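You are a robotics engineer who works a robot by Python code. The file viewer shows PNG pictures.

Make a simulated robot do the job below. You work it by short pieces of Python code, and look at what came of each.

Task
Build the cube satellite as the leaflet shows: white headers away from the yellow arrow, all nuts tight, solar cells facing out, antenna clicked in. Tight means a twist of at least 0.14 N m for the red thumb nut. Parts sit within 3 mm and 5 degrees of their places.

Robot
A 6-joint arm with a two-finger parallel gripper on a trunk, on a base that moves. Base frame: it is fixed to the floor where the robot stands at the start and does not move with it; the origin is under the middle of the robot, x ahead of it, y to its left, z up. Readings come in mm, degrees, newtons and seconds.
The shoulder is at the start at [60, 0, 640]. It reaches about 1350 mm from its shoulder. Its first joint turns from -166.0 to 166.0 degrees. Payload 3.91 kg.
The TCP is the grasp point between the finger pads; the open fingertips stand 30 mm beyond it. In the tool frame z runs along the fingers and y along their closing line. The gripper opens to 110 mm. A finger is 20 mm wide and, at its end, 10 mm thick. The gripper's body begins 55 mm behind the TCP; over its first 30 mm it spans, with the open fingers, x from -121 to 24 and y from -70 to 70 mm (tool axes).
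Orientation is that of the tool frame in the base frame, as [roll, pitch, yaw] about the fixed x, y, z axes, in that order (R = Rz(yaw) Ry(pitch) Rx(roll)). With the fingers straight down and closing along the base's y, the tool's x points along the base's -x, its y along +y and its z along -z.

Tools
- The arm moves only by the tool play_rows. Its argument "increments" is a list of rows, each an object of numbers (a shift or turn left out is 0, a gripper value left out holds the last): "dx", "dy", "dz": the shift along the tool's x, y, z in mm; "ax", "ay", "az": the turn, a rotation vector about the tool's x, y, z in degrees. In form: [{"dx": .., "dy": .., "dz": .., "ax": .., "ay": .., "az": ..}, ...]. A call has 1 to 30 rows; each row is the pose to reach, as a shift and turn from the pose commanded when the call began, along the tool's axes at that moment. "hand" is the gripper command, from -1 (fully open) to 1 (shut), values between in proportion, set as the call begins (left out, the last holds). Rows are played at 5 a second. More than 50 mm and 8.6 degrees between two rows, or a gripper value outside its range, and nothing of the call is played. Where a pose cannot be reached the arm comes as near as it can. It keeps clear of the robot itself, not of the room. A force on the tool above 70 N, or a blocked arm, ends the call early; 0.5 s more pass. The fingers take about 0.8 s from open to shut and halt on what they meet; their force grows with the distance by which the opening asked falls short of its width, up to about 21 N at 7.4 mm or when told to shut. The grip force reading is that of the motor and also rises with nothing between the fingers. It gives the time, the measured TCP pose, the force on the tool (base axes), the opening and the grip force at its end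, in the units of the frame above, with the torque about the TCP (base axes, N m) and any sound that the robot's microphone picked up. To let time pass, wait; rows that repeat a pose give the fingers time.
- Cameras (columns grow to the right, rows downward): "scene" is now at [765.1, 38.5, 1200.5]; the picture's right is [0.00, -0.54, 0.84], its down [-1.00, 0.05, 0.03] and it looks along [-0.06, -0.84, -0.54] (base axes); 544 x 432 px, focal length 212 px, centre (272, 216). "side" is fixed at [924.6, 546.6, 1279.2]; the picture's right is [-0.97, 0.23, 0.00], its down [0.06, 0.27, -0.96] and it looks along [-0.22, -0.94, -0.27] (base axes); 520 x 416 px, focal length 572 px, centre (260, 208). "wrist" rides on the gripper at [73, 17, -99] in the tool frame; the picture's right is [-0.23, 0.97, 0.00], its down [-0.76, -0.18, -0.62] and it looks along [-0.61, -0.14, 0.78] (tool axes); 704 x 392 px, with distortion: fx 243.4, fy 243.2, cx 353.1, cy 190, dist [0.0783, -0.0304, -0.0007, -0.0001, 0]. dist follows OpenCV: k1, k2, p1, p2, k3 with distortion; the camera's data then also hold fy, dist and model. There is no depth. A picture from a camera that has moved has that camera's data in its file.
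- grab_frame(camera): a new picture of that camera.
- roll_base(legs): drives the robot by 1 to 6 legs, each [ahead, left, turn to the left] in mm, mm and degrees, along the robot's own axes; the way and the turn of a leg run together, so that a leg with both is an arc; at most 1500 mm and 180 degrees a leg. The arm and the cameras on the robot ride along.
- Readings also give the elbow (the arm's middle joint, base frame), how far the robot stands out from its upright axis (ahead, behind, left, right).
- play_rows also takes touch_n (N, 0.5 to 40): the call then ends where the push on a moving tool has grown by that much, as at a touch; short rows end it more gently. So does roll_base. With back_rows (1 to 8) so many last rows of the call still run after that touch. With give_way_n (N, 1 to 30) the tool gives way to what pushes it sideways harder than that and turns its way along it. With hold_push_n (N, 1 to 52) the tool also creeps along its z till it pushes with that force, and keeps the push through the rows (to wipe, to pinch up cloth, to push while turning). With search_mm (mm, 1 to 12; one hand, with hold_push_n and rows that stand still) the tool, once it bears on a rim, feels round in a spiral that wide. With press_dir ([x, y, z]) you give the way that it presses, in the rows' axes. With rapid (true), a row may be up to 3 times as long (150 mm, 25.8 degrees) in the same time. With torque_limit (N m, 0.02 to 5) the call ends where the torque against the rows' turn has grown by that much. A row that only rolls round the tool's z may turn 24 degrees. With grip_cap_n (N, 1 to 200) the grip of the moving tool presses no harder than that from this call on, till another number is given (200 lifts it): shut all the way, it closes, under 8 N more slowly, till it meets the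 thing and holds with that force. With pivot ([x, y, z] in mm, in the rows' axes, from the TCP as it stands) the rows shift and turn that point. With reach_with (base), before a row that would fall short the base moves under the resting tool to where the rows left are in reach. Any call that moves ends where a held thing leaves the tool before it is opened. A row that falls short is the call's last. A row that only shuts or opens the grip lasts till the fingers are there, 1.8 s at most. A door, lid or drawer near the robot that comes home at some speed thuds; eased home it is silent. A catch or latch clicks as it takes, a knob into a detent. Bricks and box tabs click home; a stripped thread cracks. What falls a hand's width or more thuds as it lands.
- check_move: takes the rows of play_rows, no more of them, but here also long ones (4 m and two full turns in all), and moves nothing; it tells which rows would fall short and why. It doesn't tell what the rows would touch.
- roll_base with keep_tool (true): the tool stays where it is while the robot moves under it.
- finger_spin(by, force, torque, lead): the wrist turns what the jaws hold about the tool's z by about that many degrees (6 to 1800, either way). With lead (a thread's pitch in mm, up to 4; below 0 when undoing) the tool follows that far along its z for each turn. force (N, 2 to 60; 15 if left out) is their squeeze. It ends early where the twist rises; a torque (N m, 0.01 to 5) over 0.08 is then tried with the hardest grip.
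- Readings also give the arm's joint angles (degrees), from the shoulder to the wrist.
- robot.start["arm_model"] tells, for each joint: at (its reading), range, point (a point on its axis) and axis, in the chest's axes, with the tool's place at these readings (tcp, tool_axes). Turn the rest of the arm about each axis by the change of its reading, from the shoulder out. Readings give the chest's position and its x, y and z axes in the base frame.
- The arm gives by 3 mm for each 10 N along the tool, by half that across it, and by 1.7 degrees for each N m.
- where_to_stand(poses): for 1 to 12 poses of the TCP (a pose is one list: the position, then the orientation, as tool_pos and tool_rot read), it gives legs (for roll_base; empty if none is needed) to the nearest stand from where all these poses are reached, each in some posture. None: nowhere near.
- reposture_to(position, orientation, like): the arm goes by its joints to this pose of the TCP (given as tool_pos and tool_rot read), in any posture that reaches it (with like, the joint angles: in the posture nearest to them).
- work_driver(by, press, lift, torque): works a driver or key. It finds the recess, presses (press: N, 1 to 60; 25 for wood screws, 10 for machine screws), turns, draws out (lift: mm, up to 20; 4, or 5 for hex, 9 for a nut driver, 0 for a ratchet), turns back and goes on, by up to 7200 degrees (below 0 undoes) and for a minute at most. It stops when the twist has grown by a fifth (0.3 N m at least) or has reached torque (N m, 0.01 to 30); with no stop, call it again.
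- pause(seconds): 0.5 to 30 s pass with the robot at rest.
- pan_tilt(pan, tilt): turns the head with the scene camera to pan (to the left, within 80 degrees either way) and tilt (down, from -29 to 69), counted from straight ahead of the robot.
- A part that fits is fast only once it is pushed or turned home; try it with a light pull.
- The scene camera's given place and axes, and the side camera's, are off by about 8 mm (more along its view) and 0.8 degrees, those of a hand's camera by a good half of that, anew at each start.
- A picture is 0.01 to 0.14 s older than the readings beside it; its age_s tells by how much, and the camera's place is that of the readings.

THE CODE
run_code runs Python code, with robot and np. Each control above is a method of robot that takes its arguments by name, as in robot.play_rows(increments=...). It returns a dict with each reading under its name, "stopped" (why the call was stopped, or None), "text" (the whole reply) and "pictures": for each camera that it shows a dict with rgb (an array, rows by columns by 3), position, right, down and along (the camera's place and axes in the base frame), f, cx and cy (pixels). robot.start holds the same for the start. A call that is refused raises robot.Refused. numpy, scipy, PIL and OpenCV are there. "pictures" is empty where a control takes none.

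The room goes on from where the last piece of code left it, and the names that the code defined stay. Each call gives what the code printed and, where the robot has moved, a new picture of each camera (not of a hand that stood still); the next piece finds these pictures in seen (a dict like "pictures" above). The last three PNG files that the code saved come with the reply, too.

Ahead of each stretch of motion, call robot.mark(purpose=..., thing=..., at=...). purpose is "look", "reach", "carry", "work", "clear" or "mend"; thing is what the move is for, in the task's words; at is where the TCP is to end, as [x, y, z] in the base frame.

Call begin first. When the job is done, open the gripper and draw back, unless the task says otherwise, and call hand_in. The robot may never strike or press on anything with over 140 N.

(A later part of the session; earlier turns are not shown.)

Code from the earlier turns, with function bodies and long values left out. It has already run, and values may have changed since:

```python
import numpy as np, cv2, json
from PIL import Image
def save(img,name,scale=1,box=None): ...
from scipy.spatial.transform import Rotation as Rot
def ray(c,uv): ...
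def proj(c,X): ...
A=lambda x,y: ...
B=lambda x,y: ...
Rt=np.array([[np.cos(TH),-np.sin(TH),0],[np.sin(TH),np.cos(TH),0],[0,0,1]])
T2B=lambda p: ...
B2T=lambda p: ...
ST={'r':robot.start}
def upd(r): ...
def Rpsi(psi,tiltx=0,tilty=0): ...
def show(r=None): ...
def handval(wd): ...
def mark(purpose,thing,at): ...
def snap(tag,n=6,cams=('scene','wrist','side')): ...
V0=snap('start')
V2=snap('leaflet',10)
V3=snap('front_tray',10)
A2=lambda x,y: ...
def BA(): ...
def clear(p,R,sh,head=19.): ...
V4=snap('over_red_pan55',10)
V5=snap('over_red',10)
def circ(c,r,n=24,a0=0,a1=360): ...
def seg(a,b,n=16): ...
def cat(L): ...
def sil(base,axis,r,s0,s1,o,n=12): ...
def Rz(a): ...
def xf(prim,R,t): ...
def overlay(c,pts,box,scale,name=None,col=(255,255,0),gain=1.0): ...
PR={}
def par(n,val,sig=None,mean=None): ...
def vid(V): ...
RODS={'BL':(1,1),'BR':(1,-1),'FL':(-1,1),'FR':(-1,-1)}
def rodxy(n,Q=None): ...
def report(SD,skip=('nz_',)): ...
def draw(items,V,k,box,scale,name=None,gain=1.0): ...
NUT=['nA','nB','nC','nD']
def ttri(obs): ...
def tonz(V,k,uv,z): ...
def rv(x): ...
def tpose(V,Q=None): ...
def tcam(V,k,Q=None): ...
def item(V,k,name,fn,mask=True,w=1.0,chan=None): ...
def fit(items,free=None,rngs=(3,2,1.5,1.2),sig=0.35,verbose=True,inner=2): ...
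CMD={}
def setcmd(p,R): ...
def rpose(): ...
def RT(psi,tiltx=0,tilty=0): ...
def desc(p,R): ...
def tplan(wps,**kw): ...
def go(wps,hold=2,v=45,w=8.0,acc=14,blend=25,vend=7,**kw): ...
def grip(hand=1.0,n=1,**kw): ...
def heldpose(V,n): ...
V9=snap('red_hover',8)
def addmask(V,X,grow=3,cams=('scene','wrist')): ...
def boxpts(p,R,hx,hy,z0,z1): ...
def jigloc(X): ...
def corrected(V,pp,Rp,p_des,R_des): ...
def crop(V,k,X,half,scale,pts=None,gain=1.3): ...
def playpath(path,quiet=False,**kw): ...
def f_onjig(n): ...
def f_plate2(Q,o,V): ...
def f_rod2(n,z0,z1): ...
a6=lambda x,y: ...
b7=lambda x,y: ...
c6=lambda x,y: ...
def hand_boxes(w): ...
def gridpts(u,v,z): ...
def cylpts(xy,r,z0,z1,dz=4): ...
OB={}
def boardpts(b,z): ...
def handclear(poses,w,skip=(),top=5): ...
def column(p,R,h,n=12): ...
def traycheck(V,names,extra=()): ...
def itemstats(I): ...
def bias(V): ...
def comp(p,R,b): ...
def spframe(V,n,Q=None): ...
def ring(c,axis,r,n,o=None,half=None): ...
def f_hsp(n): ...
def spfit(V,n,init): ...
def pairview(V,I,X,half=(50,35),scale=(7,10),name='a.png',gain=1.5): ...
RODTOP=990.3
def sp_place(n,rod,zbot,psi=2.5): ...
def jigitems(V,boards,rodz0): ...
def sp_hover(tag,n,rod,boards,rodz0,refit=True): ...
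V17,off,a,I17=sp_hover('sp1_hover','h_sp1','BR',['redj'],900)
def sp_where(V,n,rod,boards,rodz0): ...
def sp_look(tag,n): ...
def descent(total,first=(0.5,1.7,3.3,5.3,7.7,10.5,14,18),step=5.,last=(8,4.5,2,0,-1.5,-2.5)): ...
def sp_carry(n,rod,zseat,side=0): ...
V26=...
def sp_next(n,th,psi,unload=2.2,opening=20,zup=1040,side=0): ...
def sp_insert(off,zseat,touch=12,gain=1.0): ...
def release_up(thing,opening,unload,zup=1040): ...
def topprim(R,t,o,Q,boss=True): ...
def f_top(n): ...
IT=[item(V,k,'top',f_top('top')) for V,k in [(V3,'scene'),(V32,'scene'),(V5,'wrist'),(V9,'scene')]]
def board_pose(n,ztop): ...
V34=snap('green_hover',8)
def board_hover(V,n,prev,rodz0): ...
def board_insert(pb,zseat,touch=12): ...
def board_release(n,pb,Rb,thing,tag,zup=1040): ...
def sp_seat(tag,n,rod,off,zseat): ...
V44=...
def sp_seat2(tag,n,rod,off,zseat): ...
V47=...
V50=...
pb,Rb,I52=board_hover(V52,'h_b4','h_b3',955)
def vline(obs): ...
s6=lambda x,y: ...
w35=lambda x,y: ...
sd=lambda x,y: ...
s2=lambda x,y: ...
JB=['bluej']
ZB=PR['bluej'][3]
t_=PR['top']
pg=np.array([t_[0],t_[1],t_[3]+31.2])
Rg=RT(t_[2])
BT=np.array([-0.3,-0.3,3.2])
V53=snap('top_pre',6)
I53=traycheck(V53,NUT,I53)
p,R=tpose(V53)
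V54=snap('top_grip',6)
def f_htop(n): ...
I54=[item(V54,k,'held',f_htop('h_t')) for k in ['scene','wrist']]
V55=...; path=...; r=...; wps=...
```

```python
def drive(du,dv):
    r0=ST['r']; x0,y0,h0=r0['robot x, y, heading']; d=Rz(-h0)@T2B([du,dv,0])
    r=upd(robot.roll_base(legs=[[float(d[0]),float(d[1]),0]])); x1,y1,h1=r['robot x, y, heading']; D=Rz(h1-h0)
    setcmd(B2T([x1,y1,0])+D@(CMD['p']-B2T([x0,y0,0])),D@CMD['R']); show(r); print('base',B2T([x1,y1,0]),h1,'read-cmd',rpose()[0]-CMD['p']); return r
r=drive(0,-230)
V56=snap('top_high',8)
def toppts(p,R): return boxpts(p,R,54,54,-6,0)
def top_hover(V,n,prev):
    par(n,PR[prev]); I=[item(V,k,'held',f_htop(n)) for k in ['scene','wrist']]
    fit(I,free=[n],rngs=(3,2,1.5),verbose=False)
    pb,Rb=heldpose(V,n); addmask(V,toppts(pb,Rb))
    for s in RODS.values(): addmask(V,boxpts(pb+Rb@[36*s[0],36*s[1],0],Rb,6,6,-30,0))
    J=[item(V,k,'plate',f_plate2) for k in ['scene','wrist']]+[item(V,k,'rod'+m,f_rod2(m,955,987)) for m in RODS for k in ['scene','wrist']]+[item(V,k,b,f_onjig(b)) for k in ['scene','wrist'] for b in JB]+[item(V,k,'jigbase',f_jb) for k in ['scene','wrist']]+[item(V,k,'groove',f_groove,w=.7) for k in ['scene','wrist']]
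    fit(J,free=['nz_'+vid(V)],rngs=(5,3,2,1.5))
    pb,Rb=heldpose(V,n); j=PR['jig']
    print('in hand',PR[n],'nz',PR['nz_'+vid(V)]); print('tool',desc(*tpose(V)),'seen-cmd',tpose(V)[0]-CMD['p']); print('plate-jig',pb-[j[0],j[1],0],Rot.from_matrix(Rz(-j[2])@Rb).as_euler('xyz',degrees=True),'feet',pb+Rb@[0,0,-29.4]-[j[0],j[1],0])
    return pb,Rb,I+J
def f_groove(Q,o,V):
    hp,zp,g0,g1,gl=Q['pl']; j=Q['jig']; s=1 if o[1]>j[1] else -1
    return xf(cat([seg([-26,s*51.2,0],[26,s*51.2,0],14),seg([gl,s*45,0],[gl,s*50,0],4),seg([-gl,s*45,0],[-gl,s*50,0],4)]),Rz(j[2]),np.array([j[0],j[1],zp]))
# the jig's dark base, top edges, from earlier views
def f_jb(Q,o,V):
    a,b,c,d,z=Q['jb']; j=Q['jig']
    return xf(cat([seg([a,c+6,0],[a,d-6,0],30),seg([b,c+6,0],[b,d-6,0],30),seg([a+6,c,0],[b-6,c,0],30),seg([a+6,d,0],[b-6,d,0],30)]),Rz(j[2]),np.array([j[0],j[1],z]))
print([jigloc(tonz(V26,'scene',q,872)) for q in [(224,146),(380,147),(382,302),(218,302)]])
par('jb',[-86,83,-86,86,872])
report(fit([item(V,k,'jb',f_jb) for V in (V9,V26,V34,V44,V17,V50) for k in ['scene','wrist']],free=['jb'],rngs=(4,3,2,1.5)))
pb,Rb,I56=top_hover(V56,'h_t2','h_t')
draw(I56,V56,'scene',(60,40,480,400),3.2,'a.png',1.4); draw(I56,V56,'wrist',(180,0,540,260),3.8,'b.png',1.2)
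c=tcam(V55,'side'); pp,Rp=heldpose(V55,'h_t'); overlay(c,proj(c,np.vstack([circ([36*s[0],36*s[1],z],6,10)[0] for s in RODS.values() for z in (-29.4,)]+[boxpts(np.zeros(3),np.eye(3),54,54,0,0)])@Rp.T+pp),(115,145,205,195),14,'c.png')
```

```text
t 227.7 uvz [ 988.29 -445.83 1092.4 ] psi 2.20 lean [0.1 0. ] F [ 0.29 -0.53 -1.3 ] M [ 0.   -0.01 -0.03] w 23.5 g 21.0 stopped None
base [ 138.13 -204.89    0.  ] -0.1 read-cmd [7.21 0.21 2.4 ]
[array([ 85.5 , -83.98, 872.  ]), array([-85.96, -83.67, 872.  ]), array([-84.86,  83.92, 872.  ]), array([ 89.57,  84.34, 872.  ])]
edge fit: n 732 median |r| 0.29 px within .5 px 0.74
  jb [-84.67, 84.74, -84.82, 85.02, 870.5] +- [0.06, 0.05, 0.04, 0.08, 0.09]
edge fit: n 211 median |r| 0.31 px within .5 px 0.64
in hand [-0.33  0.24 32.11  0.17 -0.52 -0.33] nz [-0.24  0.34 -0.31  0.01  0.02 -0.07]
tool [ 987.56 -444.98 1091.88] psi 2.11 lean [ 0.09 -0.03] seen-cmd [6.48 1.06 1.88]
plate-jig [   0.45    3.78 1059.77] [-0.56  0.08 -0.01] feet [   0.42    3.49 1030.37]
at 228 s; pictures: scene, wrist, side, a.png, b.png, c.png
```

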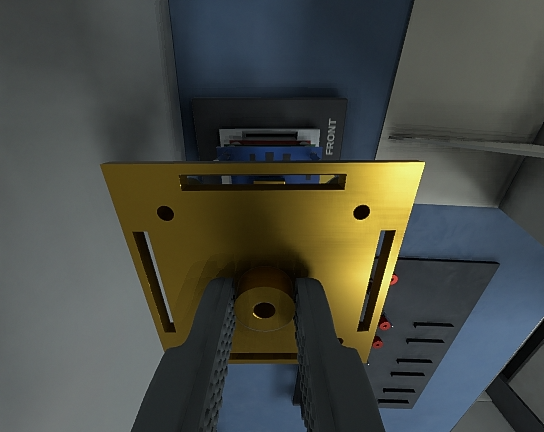

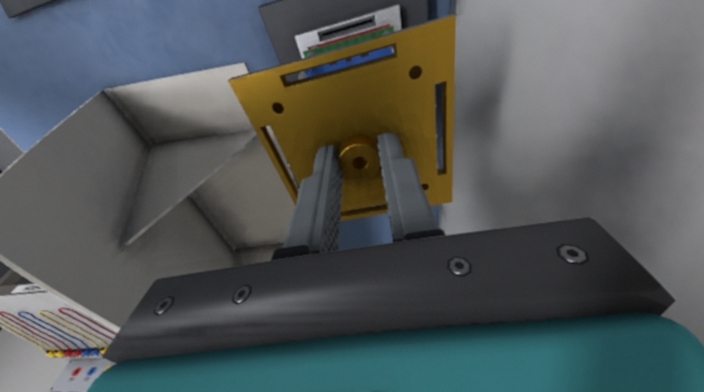

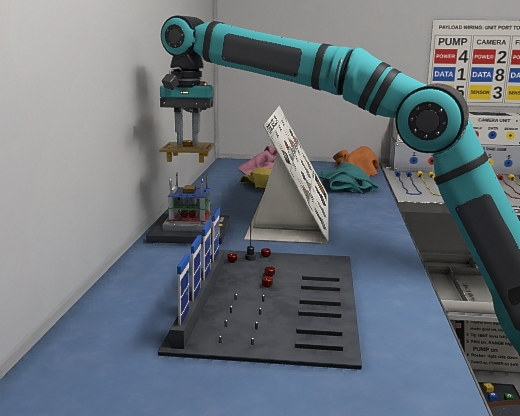

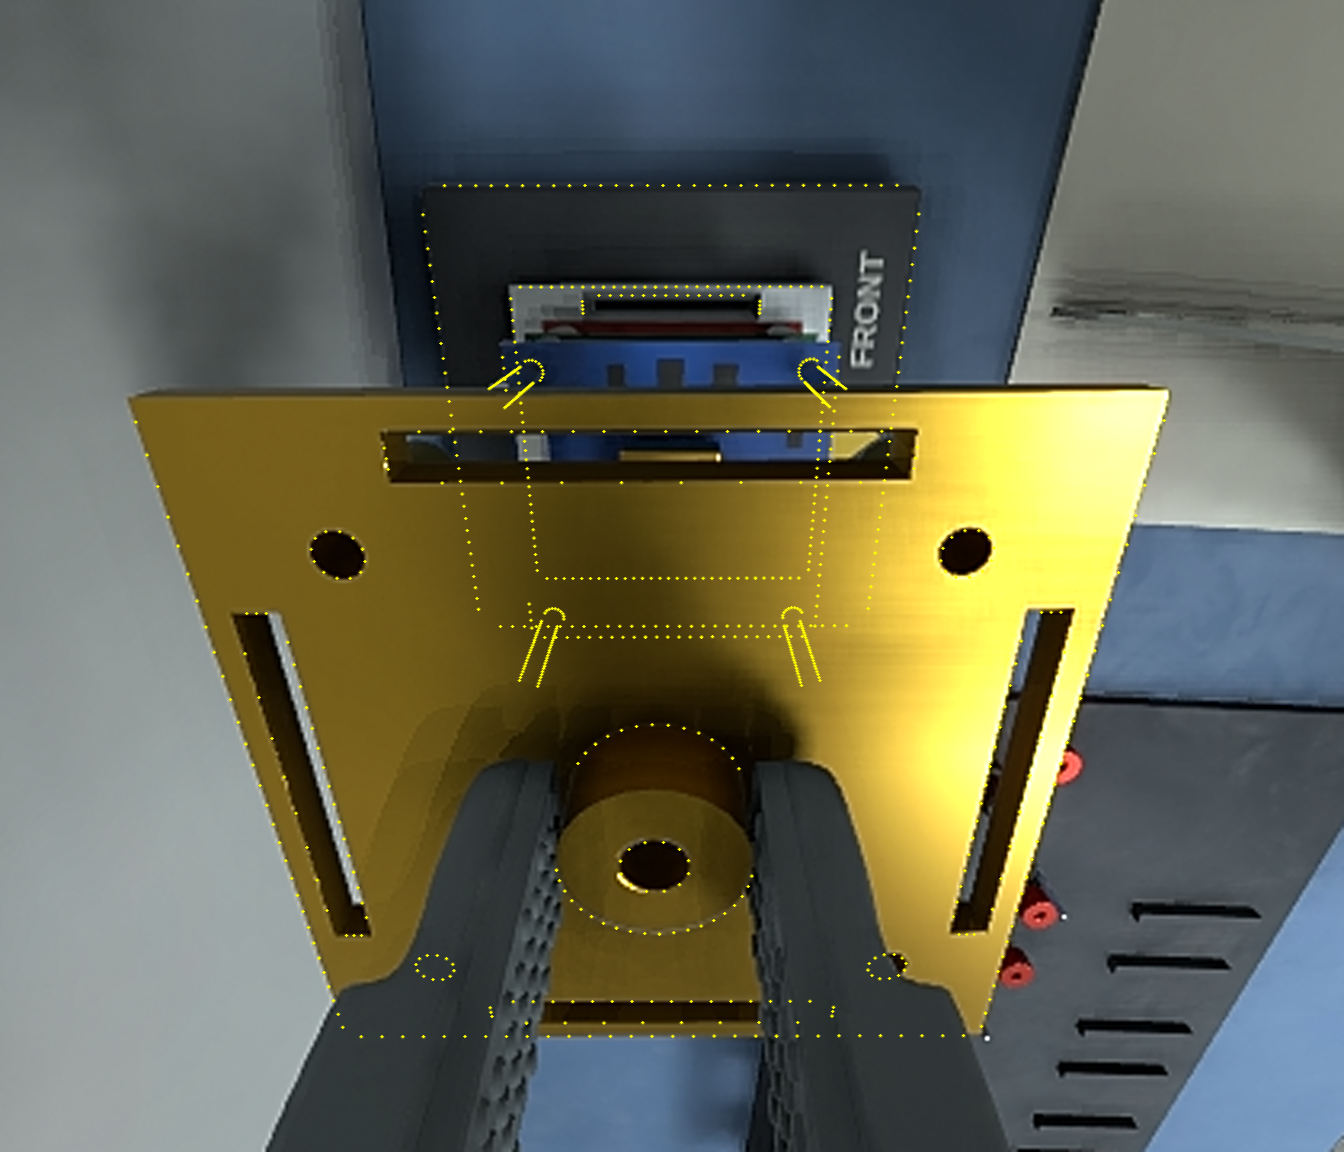

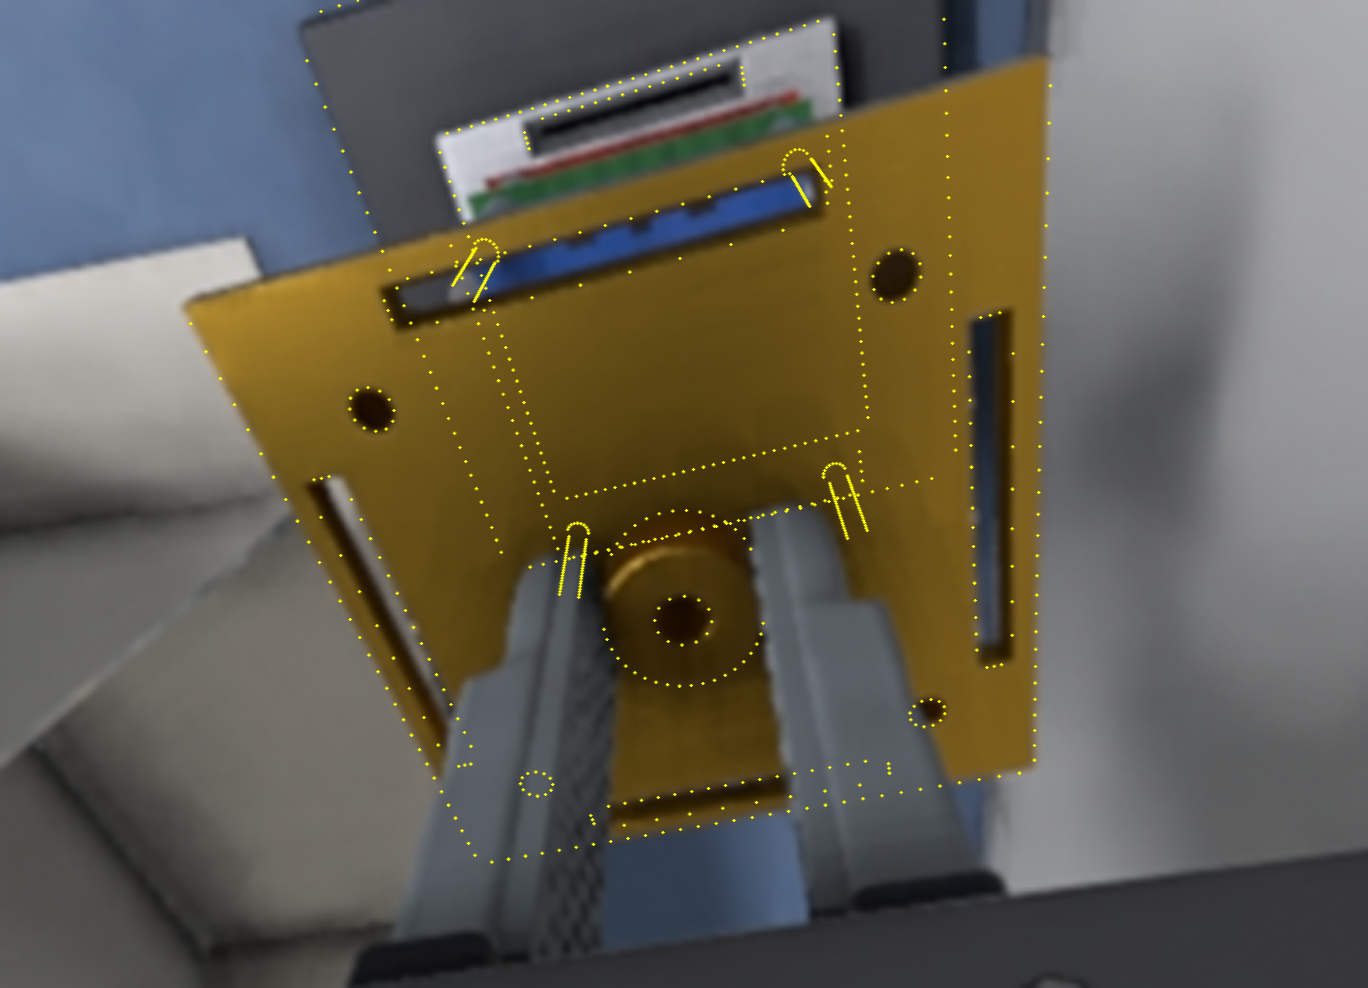

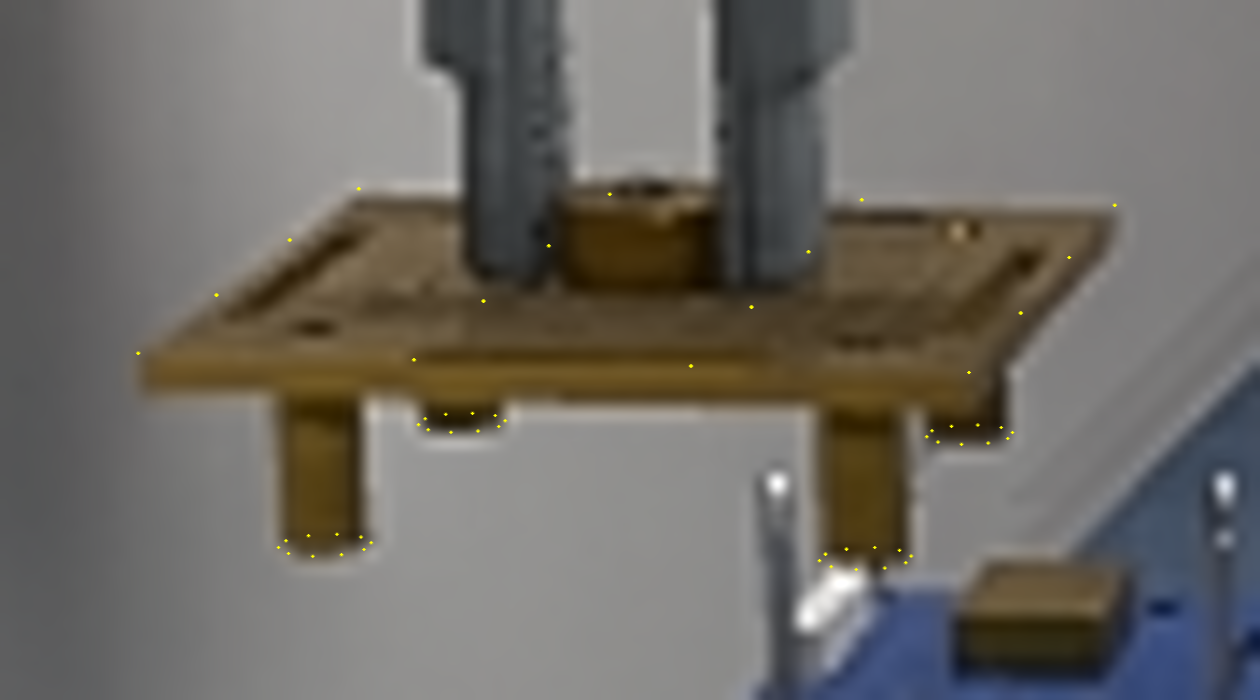

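```python
ps,Rs=tpose(V56); setcmd(ps-[-0.5,-0.2,1.0],CMD['R'])
j=PR['jig']
p1,R1=corrected(V56,pb,Rb,np.array([j[0],j[1],RODTOP+4+29.4]),Rz(j[2])@rv([-0.2,0,0]))
r=go([(p1+[0,0,20],R1),(p1,R1)],v=14,acc=7,vend=4,blend=5,hold=2)
V57=snap('top_hover',8)
pb,Rb,I57=top_hover(V57,'h_t3','h_t2')
itemstats(I57)
draw(I57,V57,'scene',(60,40,480,400),3.2,'a.png',1.4); draw(I57,V57,'wrist',(180,0,540,260),3.8,'b.png',1.2)
save(V57['side']['rgb'],'c.png',10,(140,140,240,240))
```

```text
t 229.7 uvz [ 988.59 -450.7  1056.9 ] psi 2.10 lean [0.2  0.01] F [-0.6   0.22 -1.5 ] M [ 0.01 -0.01 -0.02] w 23.5 g 21.4 stopped None
   read-cmd [ 1.03 -1.94  2.09] [-0.35 -0.13 -0.36] mean F [-0.21  0.3  -1.48]
edge fit: n 173 median |r| 0.32 px within .5 px 0.68
in hand [-0.37  0.27 32.25  0.15 -0.34 -0.54] nz [-0.22  0.48 -0.22  0.03  0.02 -0.07]
tool [ 987.33 -449.74 1056.05] psi 2.08 lean [0.11 0.11] seen-cmd [-0.23 -0.99  1.24]
plate-jig [   0.27   -0.95 1023.8 ] [-0.24  0.03  0.17] feet [  0.26  -1.08 994.4 ]
s/held:231 0.14 w/held:212 0.32 s/plate:40 0.24 w/plate:35 0.18 s/jigbase:45 0.47 w/jigbase:9 0.21 s/groove:22 0.67 w/groove:22 0.76
at 230 s; pictures: scene, wrist, side, a.png, b.png, c.png
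```

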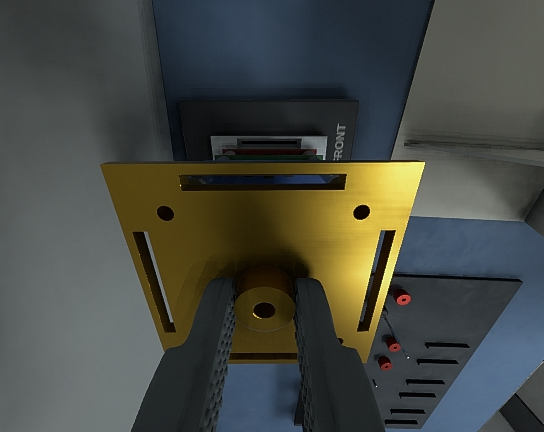

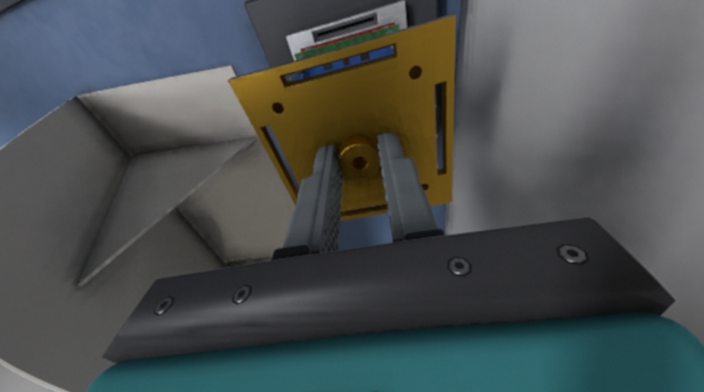

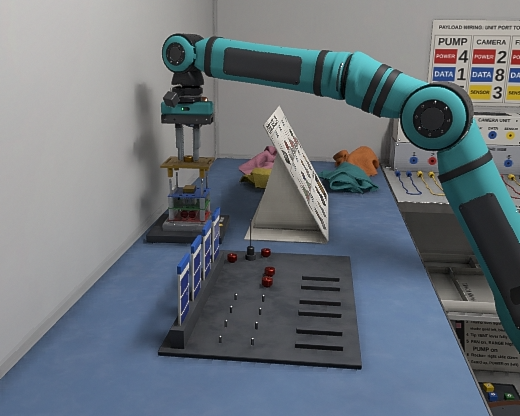

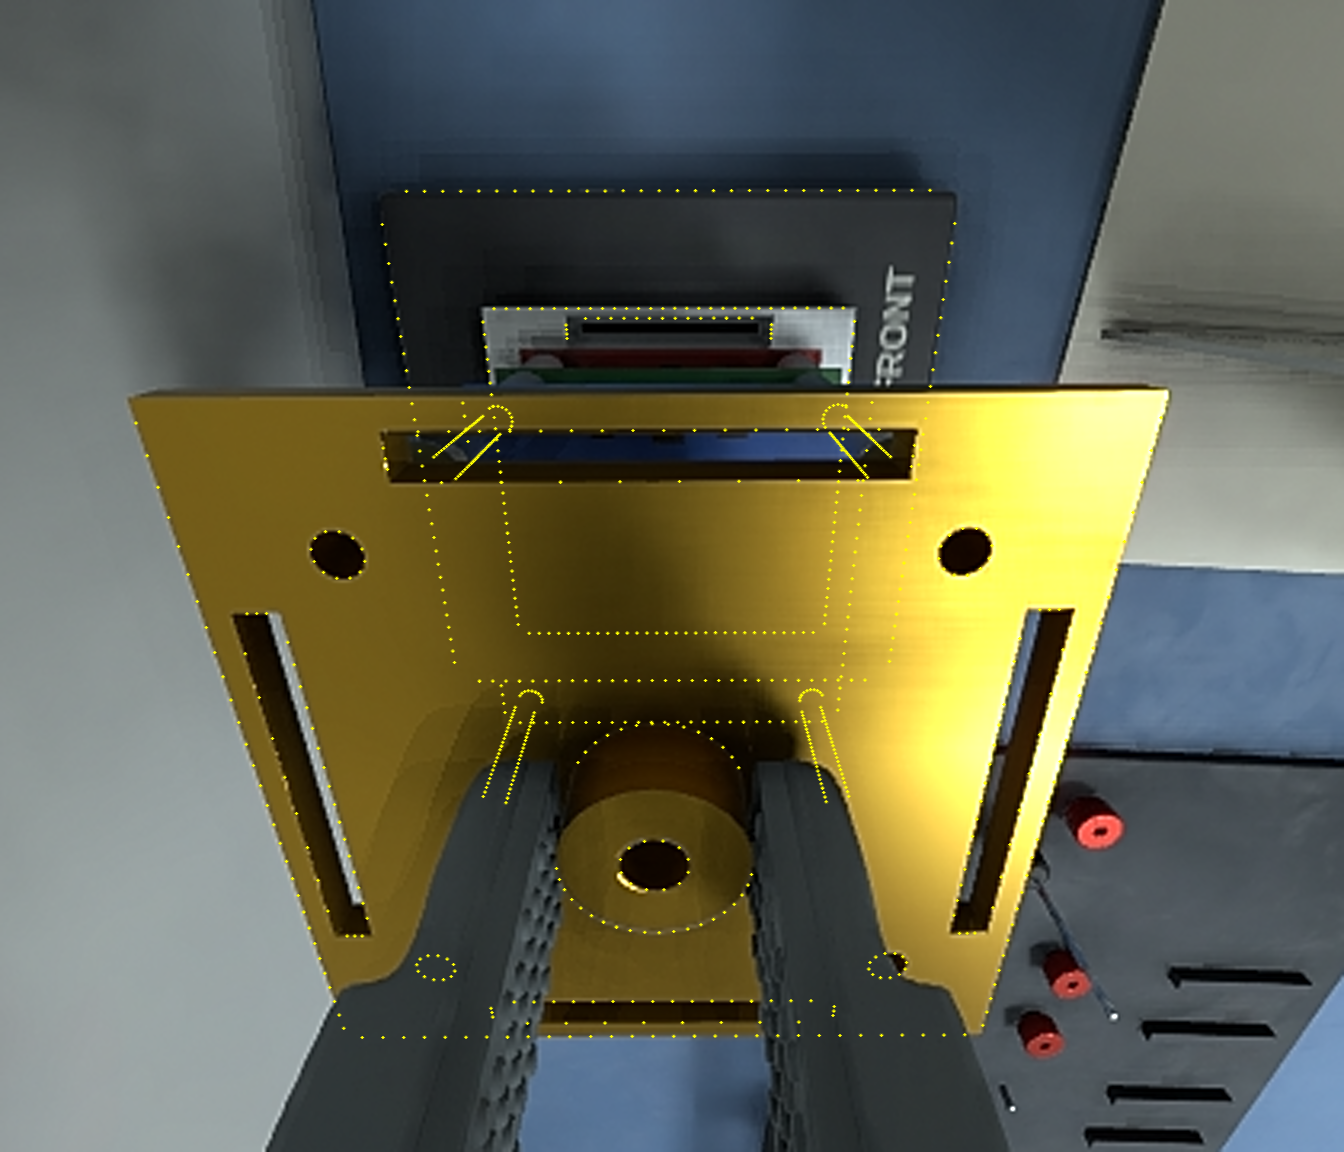

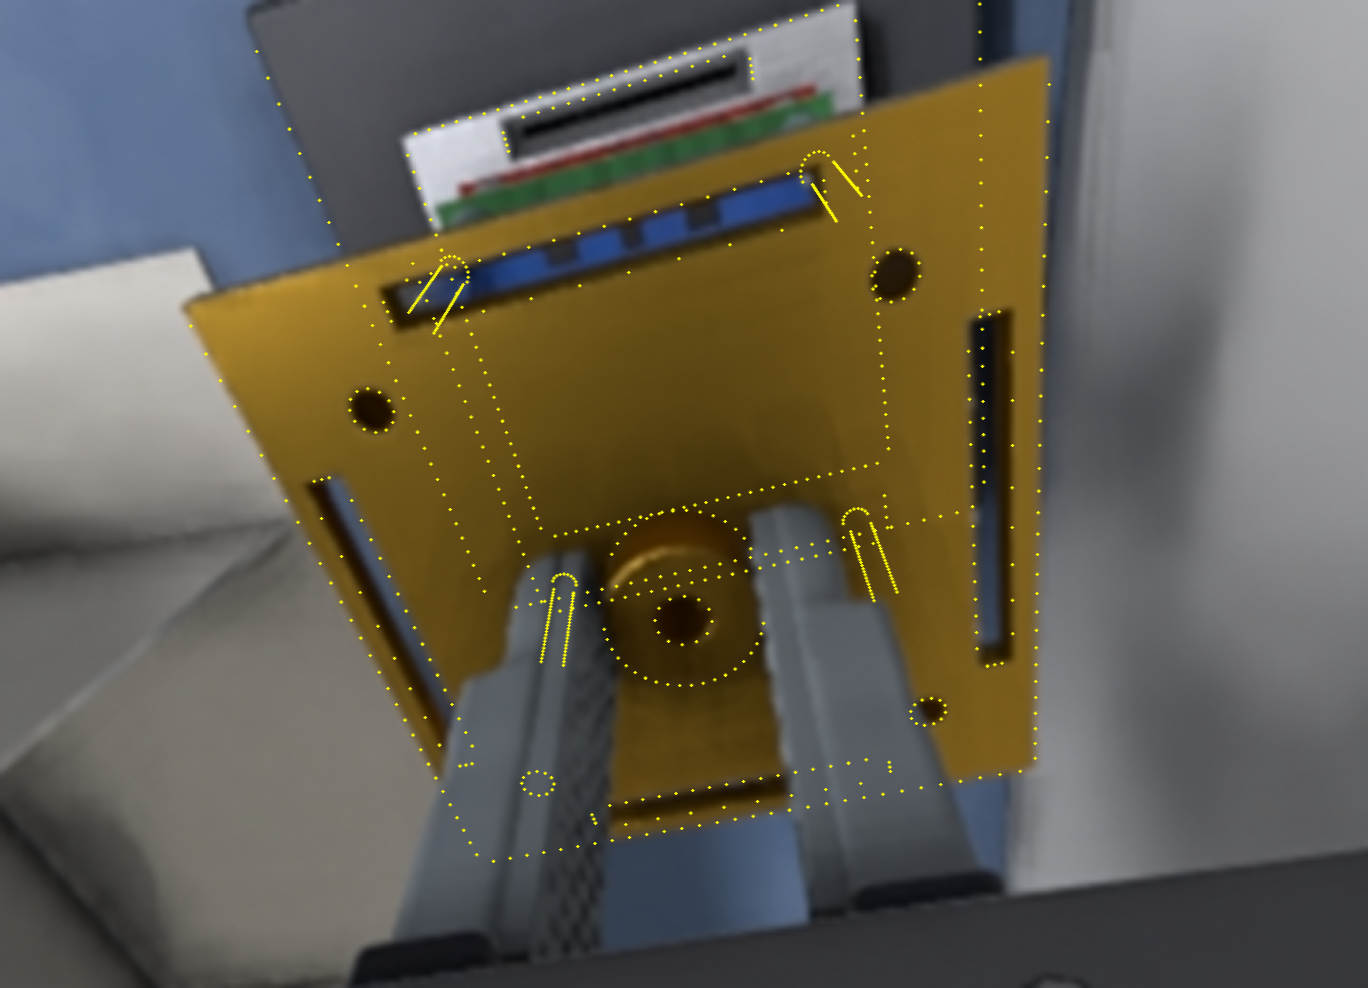

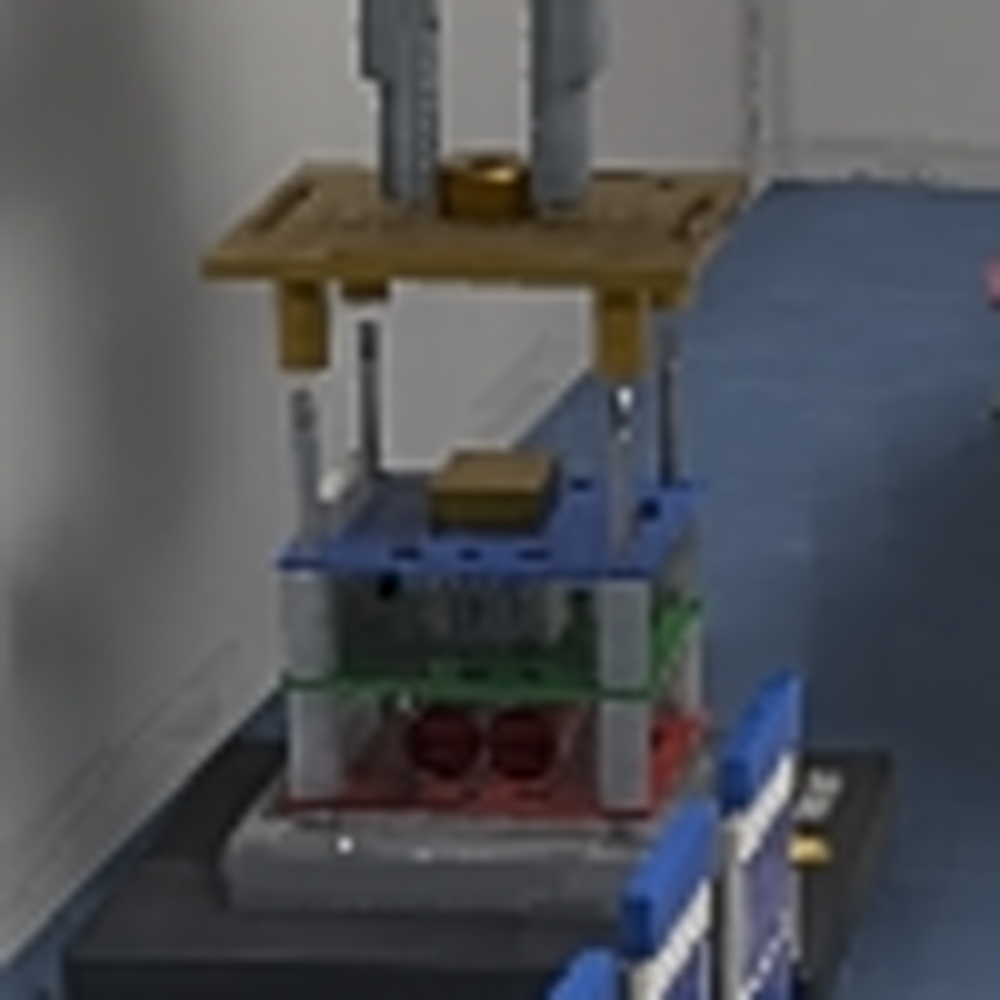

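```python
r=board_insert(np.array([j[0]+0.2,j[1]-0.9,pb[2]]),ZB+29.4)
V58=snap('top_down',8)
pb,Rb,I58=top_hover(V58,'h_t4','h_t3')
```

```text
t 233.2 uvz [ 987.06 -449.32 1012.8 ] psi 2.00 lean [0.2  0.01] F [ 1.3  -0.71  2.9 ] M [-0.01  0.06 -0.04] w 23.5 g 20.6 stopped None
   read-cmd [-0.3  -1.47  2.8 ] [-0.35 -0.13 -0.46] mean F None
went down 44.1 of 42.8
edge fit: n 167 median |r| 0.24 px within .5 px 0.68
in hand [-0.37  0.32 32.25  0.24 -0.15 -0.44] nz [-0.09  0.35  0.31 -0.02  0.01 -0.05]
tool [ 986.39 -448.08 1013.05] psi 1.96 lean [0.18 0.02] seen-cmd [-0.97 -0.22  3.05]
plate-jig [ -0.59   0.67 980.8 ] [-0.14  0.06 -0.04] feet [ -0.62   0.6  951.4 ]
at 233 s; pictures: scene, wrist, side
```

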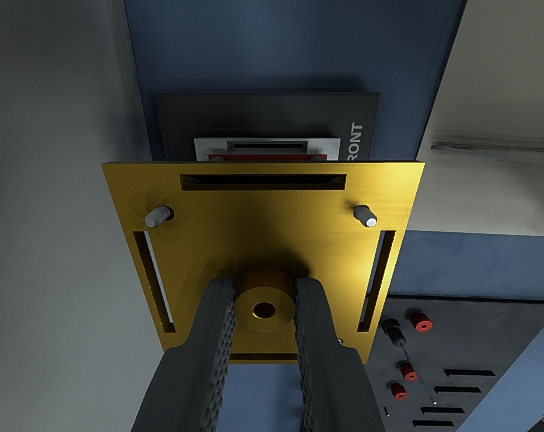

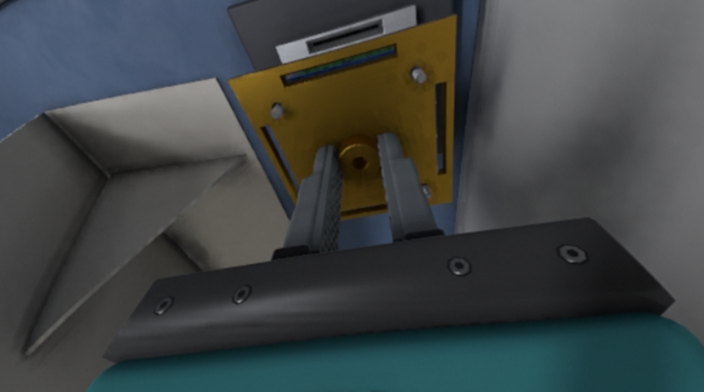

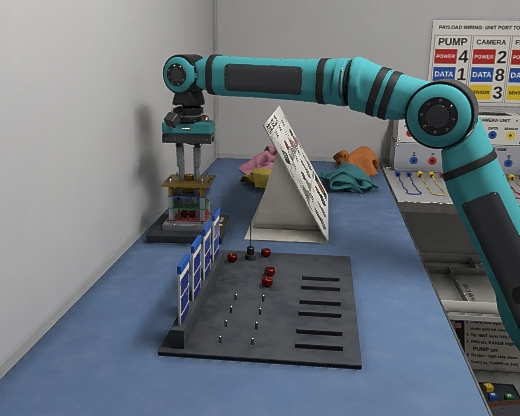

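```python
p0,R0=CMD['p'].copy()+[0,0,1.8],CMD['R'].copy()
mark('clear','top plate',[p0[0],p0[1],1060])
playpath([(p0,R0)],hand=handval(32))
V59=snap('top_rel',8)
j=PR['jig']; par('topj',[pb[0],pb[1],j[2],pb[2],0,0]); addmask(V59,toppts(pb,Rb))
def f_tips(n): return lambda Q,o,V:cat([sil([*rodxy(n,Q),0],[0,0,1],2.4,982.5,988,o,6),circ([*rodxy(n,Q),RODTOP],1.5,8)])
I59=[item(V59,k,'held',f_top('topj')) for k in ['scene','wrist']]+[item(V59,k,'plate',f_plate2) for k in ['scene','wrist']]+[item(V59,k,'held_tip',f_tips(m)) for k in ['scene','wrist'] for m in RODS]
fit(I59,free=['topj','nz_top_rel'],rngs=(4,3,2,1.5)); print('topj',PR['topj']-[j[0],j[1],j[2],0,0,0],PR['nz_top_rel']); itemstats(I59)
ims=[crop(V,k,[822.6,-277.8,900],h,s,None,2.0) for V,k,h,s in [(V53,'wrist',70,5),(V4,'scene',35,10)]]
ims2=[crop(V,k,[822.6,-277.8,900],h,s,None,2.0) for V,k,h,s in [(V47,'scene',50,7),(V0,'side',25,14)]]
Image.fromarray(np.vstack([np.hstack(ims),np.hstack(ims2)])).save('a.png')
print('ant tip',ttri([(V3,'scene',A2(594,748)),(V4,'scene',A2(745,1003)),(V55,'scene',(468.3,139.5)),(V0,'side',B(524,516))]))
```

```text
t 234.1 uvz [ 986.47 -450.69 1012.4 ] psi 2.10 lean [-0.03  0.7 ] F [ 0.39 -1.13  0.2 ] M [-0.03 -0.02  0.01] w 31.4 g 0.1 stopped None
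   read-cmd [-0.89 -2.83  0.6 ] [ 0.34  0.1  -0.36] mean F None
edge fit: n 580 median |r| 0.23 px within .5 px 0.85
topj [ -0.56   0.56   0.11 980.74   0.01   0.15] [ 0.2   0.7  -0.23  0.02 -0.01  0.05]
s/held:218 0.18 w/held:215 0.30 s/plate:38 0.18 w/plate:32 0.18 s/held_tip:20 0.14 s/held_tip:20 0.15 w/held_tip:19 0.26 w/held_tip:18 0.27
ant tip (array([ 822.75, -277.86,  943.73]), [array([-0. ,  0.6]), array([ 0.3, -0.8]), array([ 0.1, -0.4]), array([-0.1, -0. ])])
at 234 s; pictures: scene, wrist, side, a.png
```

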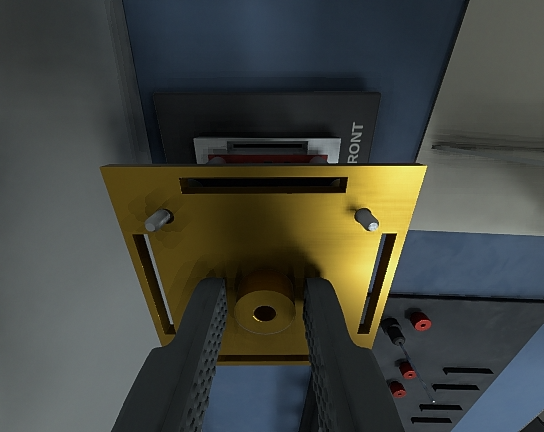

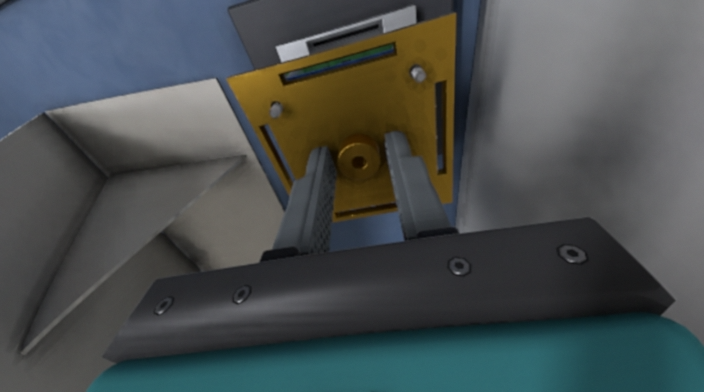

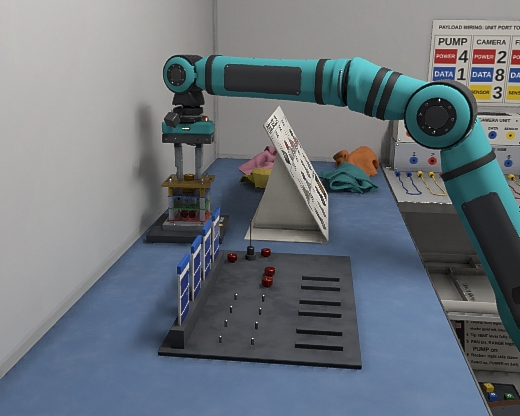

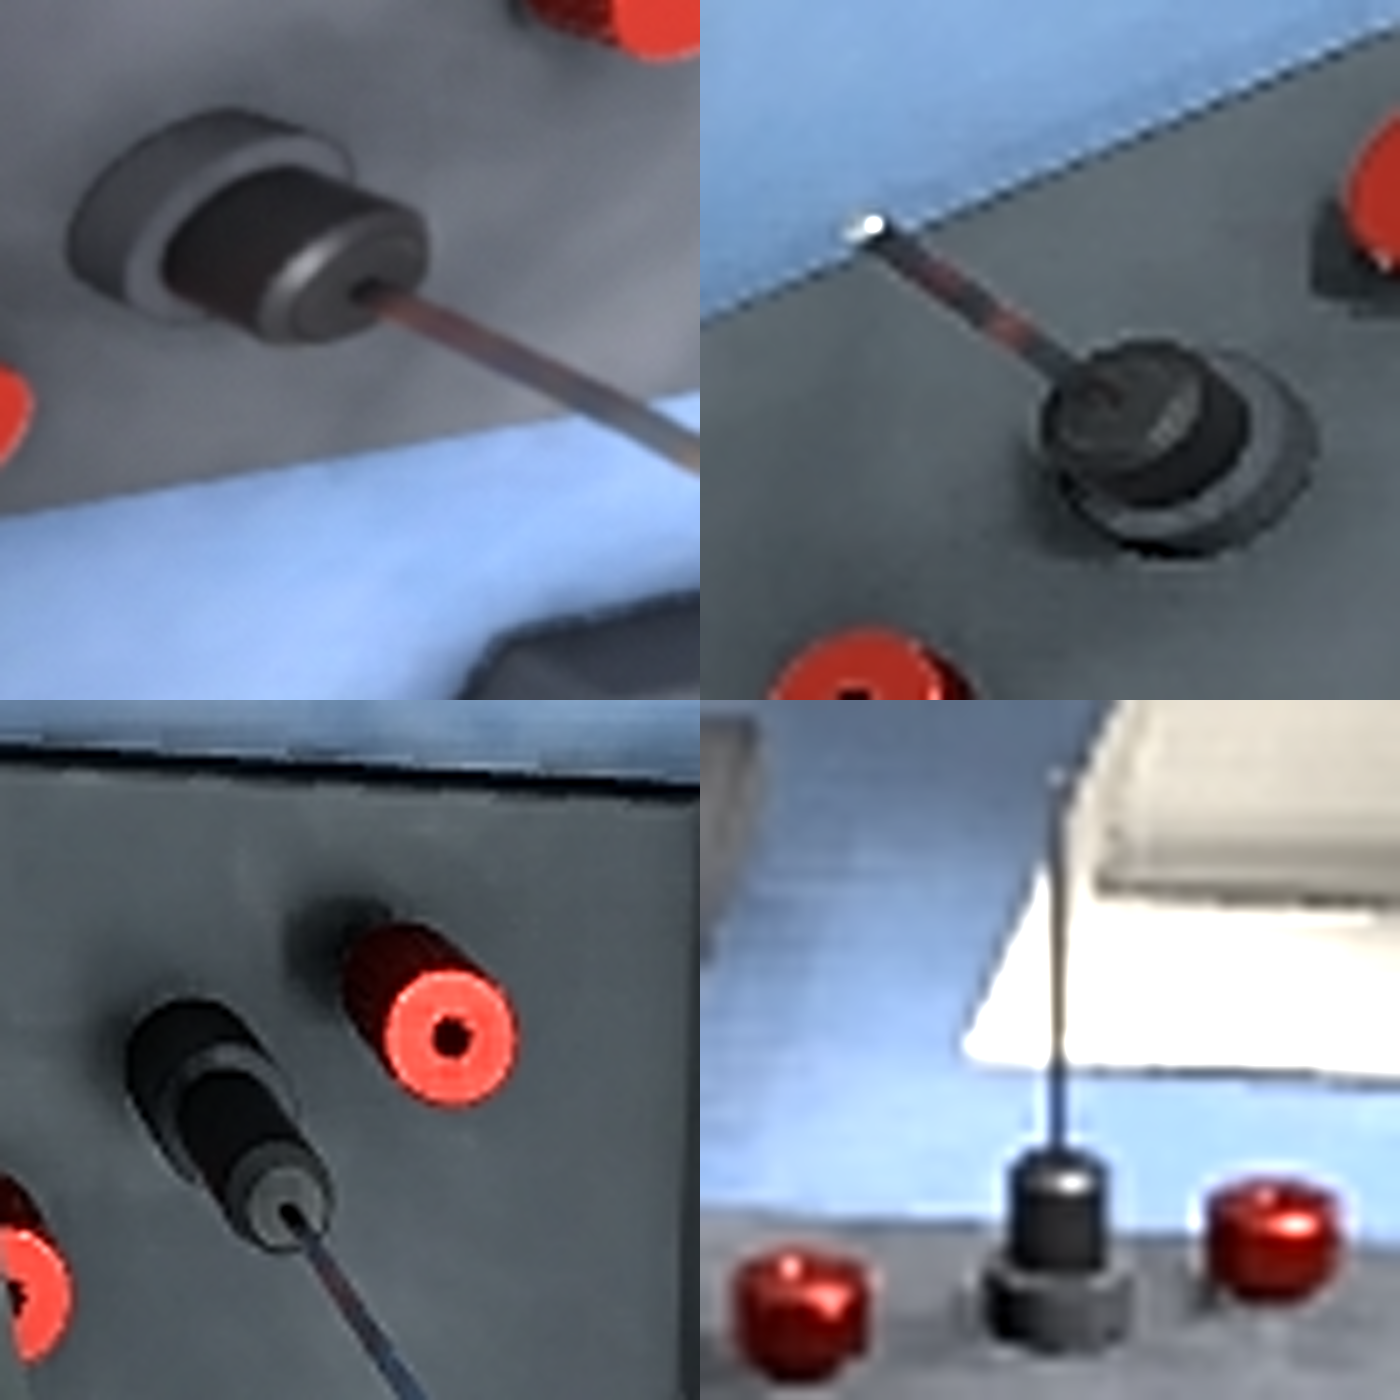

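```python
ZT=PR['topj'][3]
OB.pop('top',None)
for n in ('redj','greenj'): OB.pop(n,None)
OB['topj']=np.vstack([gridpts(np.linspace(-54,54,19),np.linspace(-54,54,19),[ZT]),cylpts([0,0],12,ZT,ZT+12)])@Rz(2.5).T+[j[0],j[1],0]
OB['ant']=np.vstack([cylpts([822.7,-277.8],1,885,944),cylpts([822.7,-277.8],7.5,870,888),cylpts([822.7,-277.8],11,858,870)])
G_N=20.0
sh=B2T(ST['r']['chest position']); print(sh)
for n in NUT:
    print(n)
    for psi in ([-60,-45,-30,-15,0,10,20,45,60,75,90,105,120] if n in('nA','nB') else [0,30,60]):
        print('  ',psi,handclear(column(np.array([*PR[n],PR['nd'][0]+G_N]),RT(psi),130,27),29,skip=[n],top=3))
for n in ('FL','FR','BL','BR'):
    print(n)
    for psi in ([-80,-60,-40,0,90,180,220] if n[0]=='F' else [-35,-30,-25,-20,15,20,25,30,150,155,160,215,220,225,230]):
        p=np.array([*rodxy(n),ZT+14.2+G_N]); print('  ',psi,handclear([(p,RT(psi)),(p+[0,0,10],RT(psi))],29,skip=['rod'+n,'topj'],top=2),clear(p,Rpsi(psi),sh))
```

```text
[ 202.99 -185.31  638.3 ]
nA
   -60 ant/motor 3.8, ant/lens 7.4, p4/body 8.7
   -45 ant/motor 3.8, ant/lens 8.4, ant/head 10.4
   -30 p4/wristcam -1.2, ant/motor 3.8, p4/body 11.9
   -15 p4/wristcam -3.2, ant/motor 6.7, ant/body 8.7
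   0 p4/wristcam -3.2, ant/body 3.8, p4/body 5.5
   10 p4/wristcam -3.2, p4/body 0.5, rack/finger 3.5
   20 p4/body -5.1, rack/finger 0.6, rack/tip 1.1
   45 p4/body -18.9, rack/tip -3.8, rack/finger -3.7
   60 p4/body -19.5, rack/tip -3.9, rack/finger -3.7
   75 p4/body -12.6, rack/finger -3.5, rack/tip -1.9
   90 p4/body -1.2, rack/finger 2.3, rack/tip 2.8
   105 p4/motor -0.2, p4/body 5.7, rack/finger 6.4
   120 p4/motor -8.9, p4/head 4.5, p4/lens 10.2
nB
   -60 ant/body 9.7, p4/wristcam 12.9, ant/tip 17.3
   -45 p4/wristcam 7.3, ant/body 8.7, ant/tip 12.8
   -30 leaflet/head 0.9, p4/wristcam 1.5, leaflet/bracket 4.2
   -15 leaflet/bracket -4.6, leaflet/head -2.5, ant/body 3.8
   0 leaflet/bracket -5.8, ant/tip -1.6, leaflet/head -0.6
   10 leaflet/bracket -5.4, ant/finger -3.2, leaflet/head -2.8
   20 ant/finger -3.2, ant/tip -2.2, leaflet/head -2.2
   45 ant/finger -3.2, ant/tip -1.5, ant/body 3.8
   60 ant/finger -1.3, ant/tip -0.8, ant/body 3.8
   75 ant/tip 2.7, ant/body 3.9, ant/motor 4.1
   90 ant/motor 3.8, ant/body 7.2, ant/tip 8.6
   105 ant/motor 3.8, ant/body 10.3, ant/tip 13.0
   120 p4/head -3.2, ant/motor 3.8, ant/body 11.5
nC
   0 ant/head 16.4, ant/lens 30.4, nD/tip 32.7
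   30 ant/head -0.3, ant/lens 7.5, nD/tip 23.0
   60 p4/head -6.0, nD/tip 13.9, nD/finger 15.7
nD
   0 nC/tip 32.9, nC/finger 34.5, ant/head 38.5
   30 p4/head 20.6, nC/tip 23.2, nC/finger 25.5
   60 p4/head -5.7, nC/tip 14.1, nC/finger 15.9
FL
   -80 leaflet/head 16.9, leaflet/bracket 19.5 leaf  115 table  202 j4   72 j7  153 err 0.0
   -60 leaflet/head 19.8, leaflet/bracket 26.5 leaf  115 table  202 j4   72 j7  133 err 0.0
   -40 leaflet/head 37.9, rodBL/tip 45.4 leaf  115 table  202 j4   72 j7  113 err 0.0
   0 rodBL/finger 43.4, rodBL/tip 45.0 leaf  115 table  202 j4   72 j7   73 err 0.0
   90 wall/bracket 30.0, wall/head 34.9 leaf  115 table  202 j4   72 j7  -17 err 0.0
   180 rodBL/finger 43.4, rodBL/tip 45.0 leaf  115 table  202 j4   72 j7 -107 err 0.0
   220 rodBL/finger 44.2, rodBL/tip 44.5 leaf  115 table  202 j4   72 j7 -147 err 0.0
FR
   -80 leaflet/head 18.6, leaflet/bracket 21.4 leaf  104 table  190 j4   68 j7  148 err 0.0
   -60 leaflet/head 23.0, leaflet/bracket 29.1 leaf  104 table  190 j4   68 j7  128 err 0.0
   -40 leaflet/head 41.1, rodBR/tip 45.5 leaf  104 table  190 j4   68 j7  108 err 0.0
   0 rodBR/finger 43.5, rodBR/tip 45.0 leaf  104 table  190 j4   68 j7   68 err 0.0
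   90 wall/bracket 26.9, wall/head 31.8 leaf  104 table  190 j4   68 j7  -22 err 0.0
   180 rodBR/finger 43.5, rodBR/tip 45.0 leaf  104 table  190 j4   68 j7 -112 err 0.0
   220 leaflet/head 42.4, rodBR/finger 44.2 leaf  104 table  190 j4   68 j7 -152 err 0.0
BL
   -35 wall/wristcam -3.7, wall/wrist 6.9 leaf  112 table  161 j4   61 j7  110 err 0.0
   -30 wall/wristcam 0.8, wall/wrist 8.3 leaf  112 table  161 j4   61 j7  105 err 0.0
   -25 wall/wristcam 5.7, wall/wrist 10.2 leaf  112 table  161 j4   61 j7  100 err 0.0
   -20 wall/wristcam 12.7, wall/wrist 12.8 leaf  112 table  161 j4   61 j7   95 err 0.0
   15 wall/wrist 15.9, wall/body 21.6 leaf  112 table  161 j4   61 j7   60 err 0.0
   20 wall/wrist 12.8, wall/head 14.9 leaf  112 table  161 j4   61 j7   55 err 0.0
   25 wall/head 6.4, wall/wrist 10.3 leaf  112 table  161 j4   61 j7   50 err 0.0
   30 wall/head -1.1, wall/bracket 7.2 leaf  112 table  161 j4   61 j7   45 err 0.0
   150 wall/head -1.7, wall/bracket 7.0 leaf  112 table  161 j4   61 j7  -75 err 0.0
   155 wall/head 4.5, wall/wrist 10.2 leaf  112 table  161 j4   61 j7  -80 err 0.0
   160 wall/wrist 12.8, wall/head 13.0 leaf  112 table  161 j4   61 j7  -85 err 0.0
   215 wall/wrist 6.6, wall/wristcam 19.9 leaf  112 table  161 j4   61 j7 -140 err 0.0
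   220 wall/wrist 6.0, wall/wristcam 13.1 leaf  112 table  161 j4   61 j7 -145 err 0.0
   225 wall/wrist 5.7, wall/wristcam 6.9 leaf  112 table  161 j4   61 j7 -150 err 0.0
   230 wall/wristcam 2.5, wall/wrist 5.8 leaf  112 table  161 j4   61 j7 -155 err 0.0
BR
   -35 wall/wristcam -5.8, wall/wrist 3.6 leaf   87 table  147 j4   56 j7  105 err 0.0
   -30 wall/wristcam -2.6, wall/wrist 5.3 leaf   87 table  147 j4   56 j7  100 err 0.0
   -25 wall/wristcam 3.3, wall/wrist 7.3 leaf   87 table  147 j4   56 j7   95 err 0.0
   -20 wall/wristcam 9.6, wall/wrist 9.7 leaf   87 table  147 j4   56 j7   90 err 0.0
   15 wall/wrist 13.0, wall/body 18.5 leaf   87 table  147 j4   56 j7   55 err 0.0
   20 wall/wrist 9.8, wall/head 11.9 leaf   87 table  147 j4   56 j7   50 err 0.0
   25 wall/head 3.1, wall/wrist 7.1 leaf   87 table  147 j4   56 j7   45 err 0.0
   30 wall/head -2.4, wall/bracket 4.0 leaf   87 table  147 j4   56 j7   40 err 0.0
   150 wall/head -3.3, wall/bracket 4.2 leaf   87 table  147 j4   56 j7  -80 err 0.0
   155 wall/head 2.2, wall/wrist 7.3 leaf   87 table  147 j4   56 j7  -85 err 0.0
   160 wall/wrist 9.7, wall/head 10.0 leaf   87 table  147 j4   56 j7  -90 err 0.0
   215 wall/wrist 4.1, wall/wristcam 16.8 leaf   87 table  147 j4   56 j7 -145 err 0.0
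   220 wall/wrist 2.7, wall/wristcam 10.3 leaf   87 table  147 j4   56 j7 -150 err 0.0
   225 wall/wrist 2.9, wall/wristcam 4.0 leaf   87 table  147 j4   56 j7 -155 err 0.0
   230 wall/wristcam -1.0, wall/wrist 3.2 leaf   87 table  147 j4   56 j7 -160 err 0.0
at 234 s; pictures: none, as the robot has not moved
```

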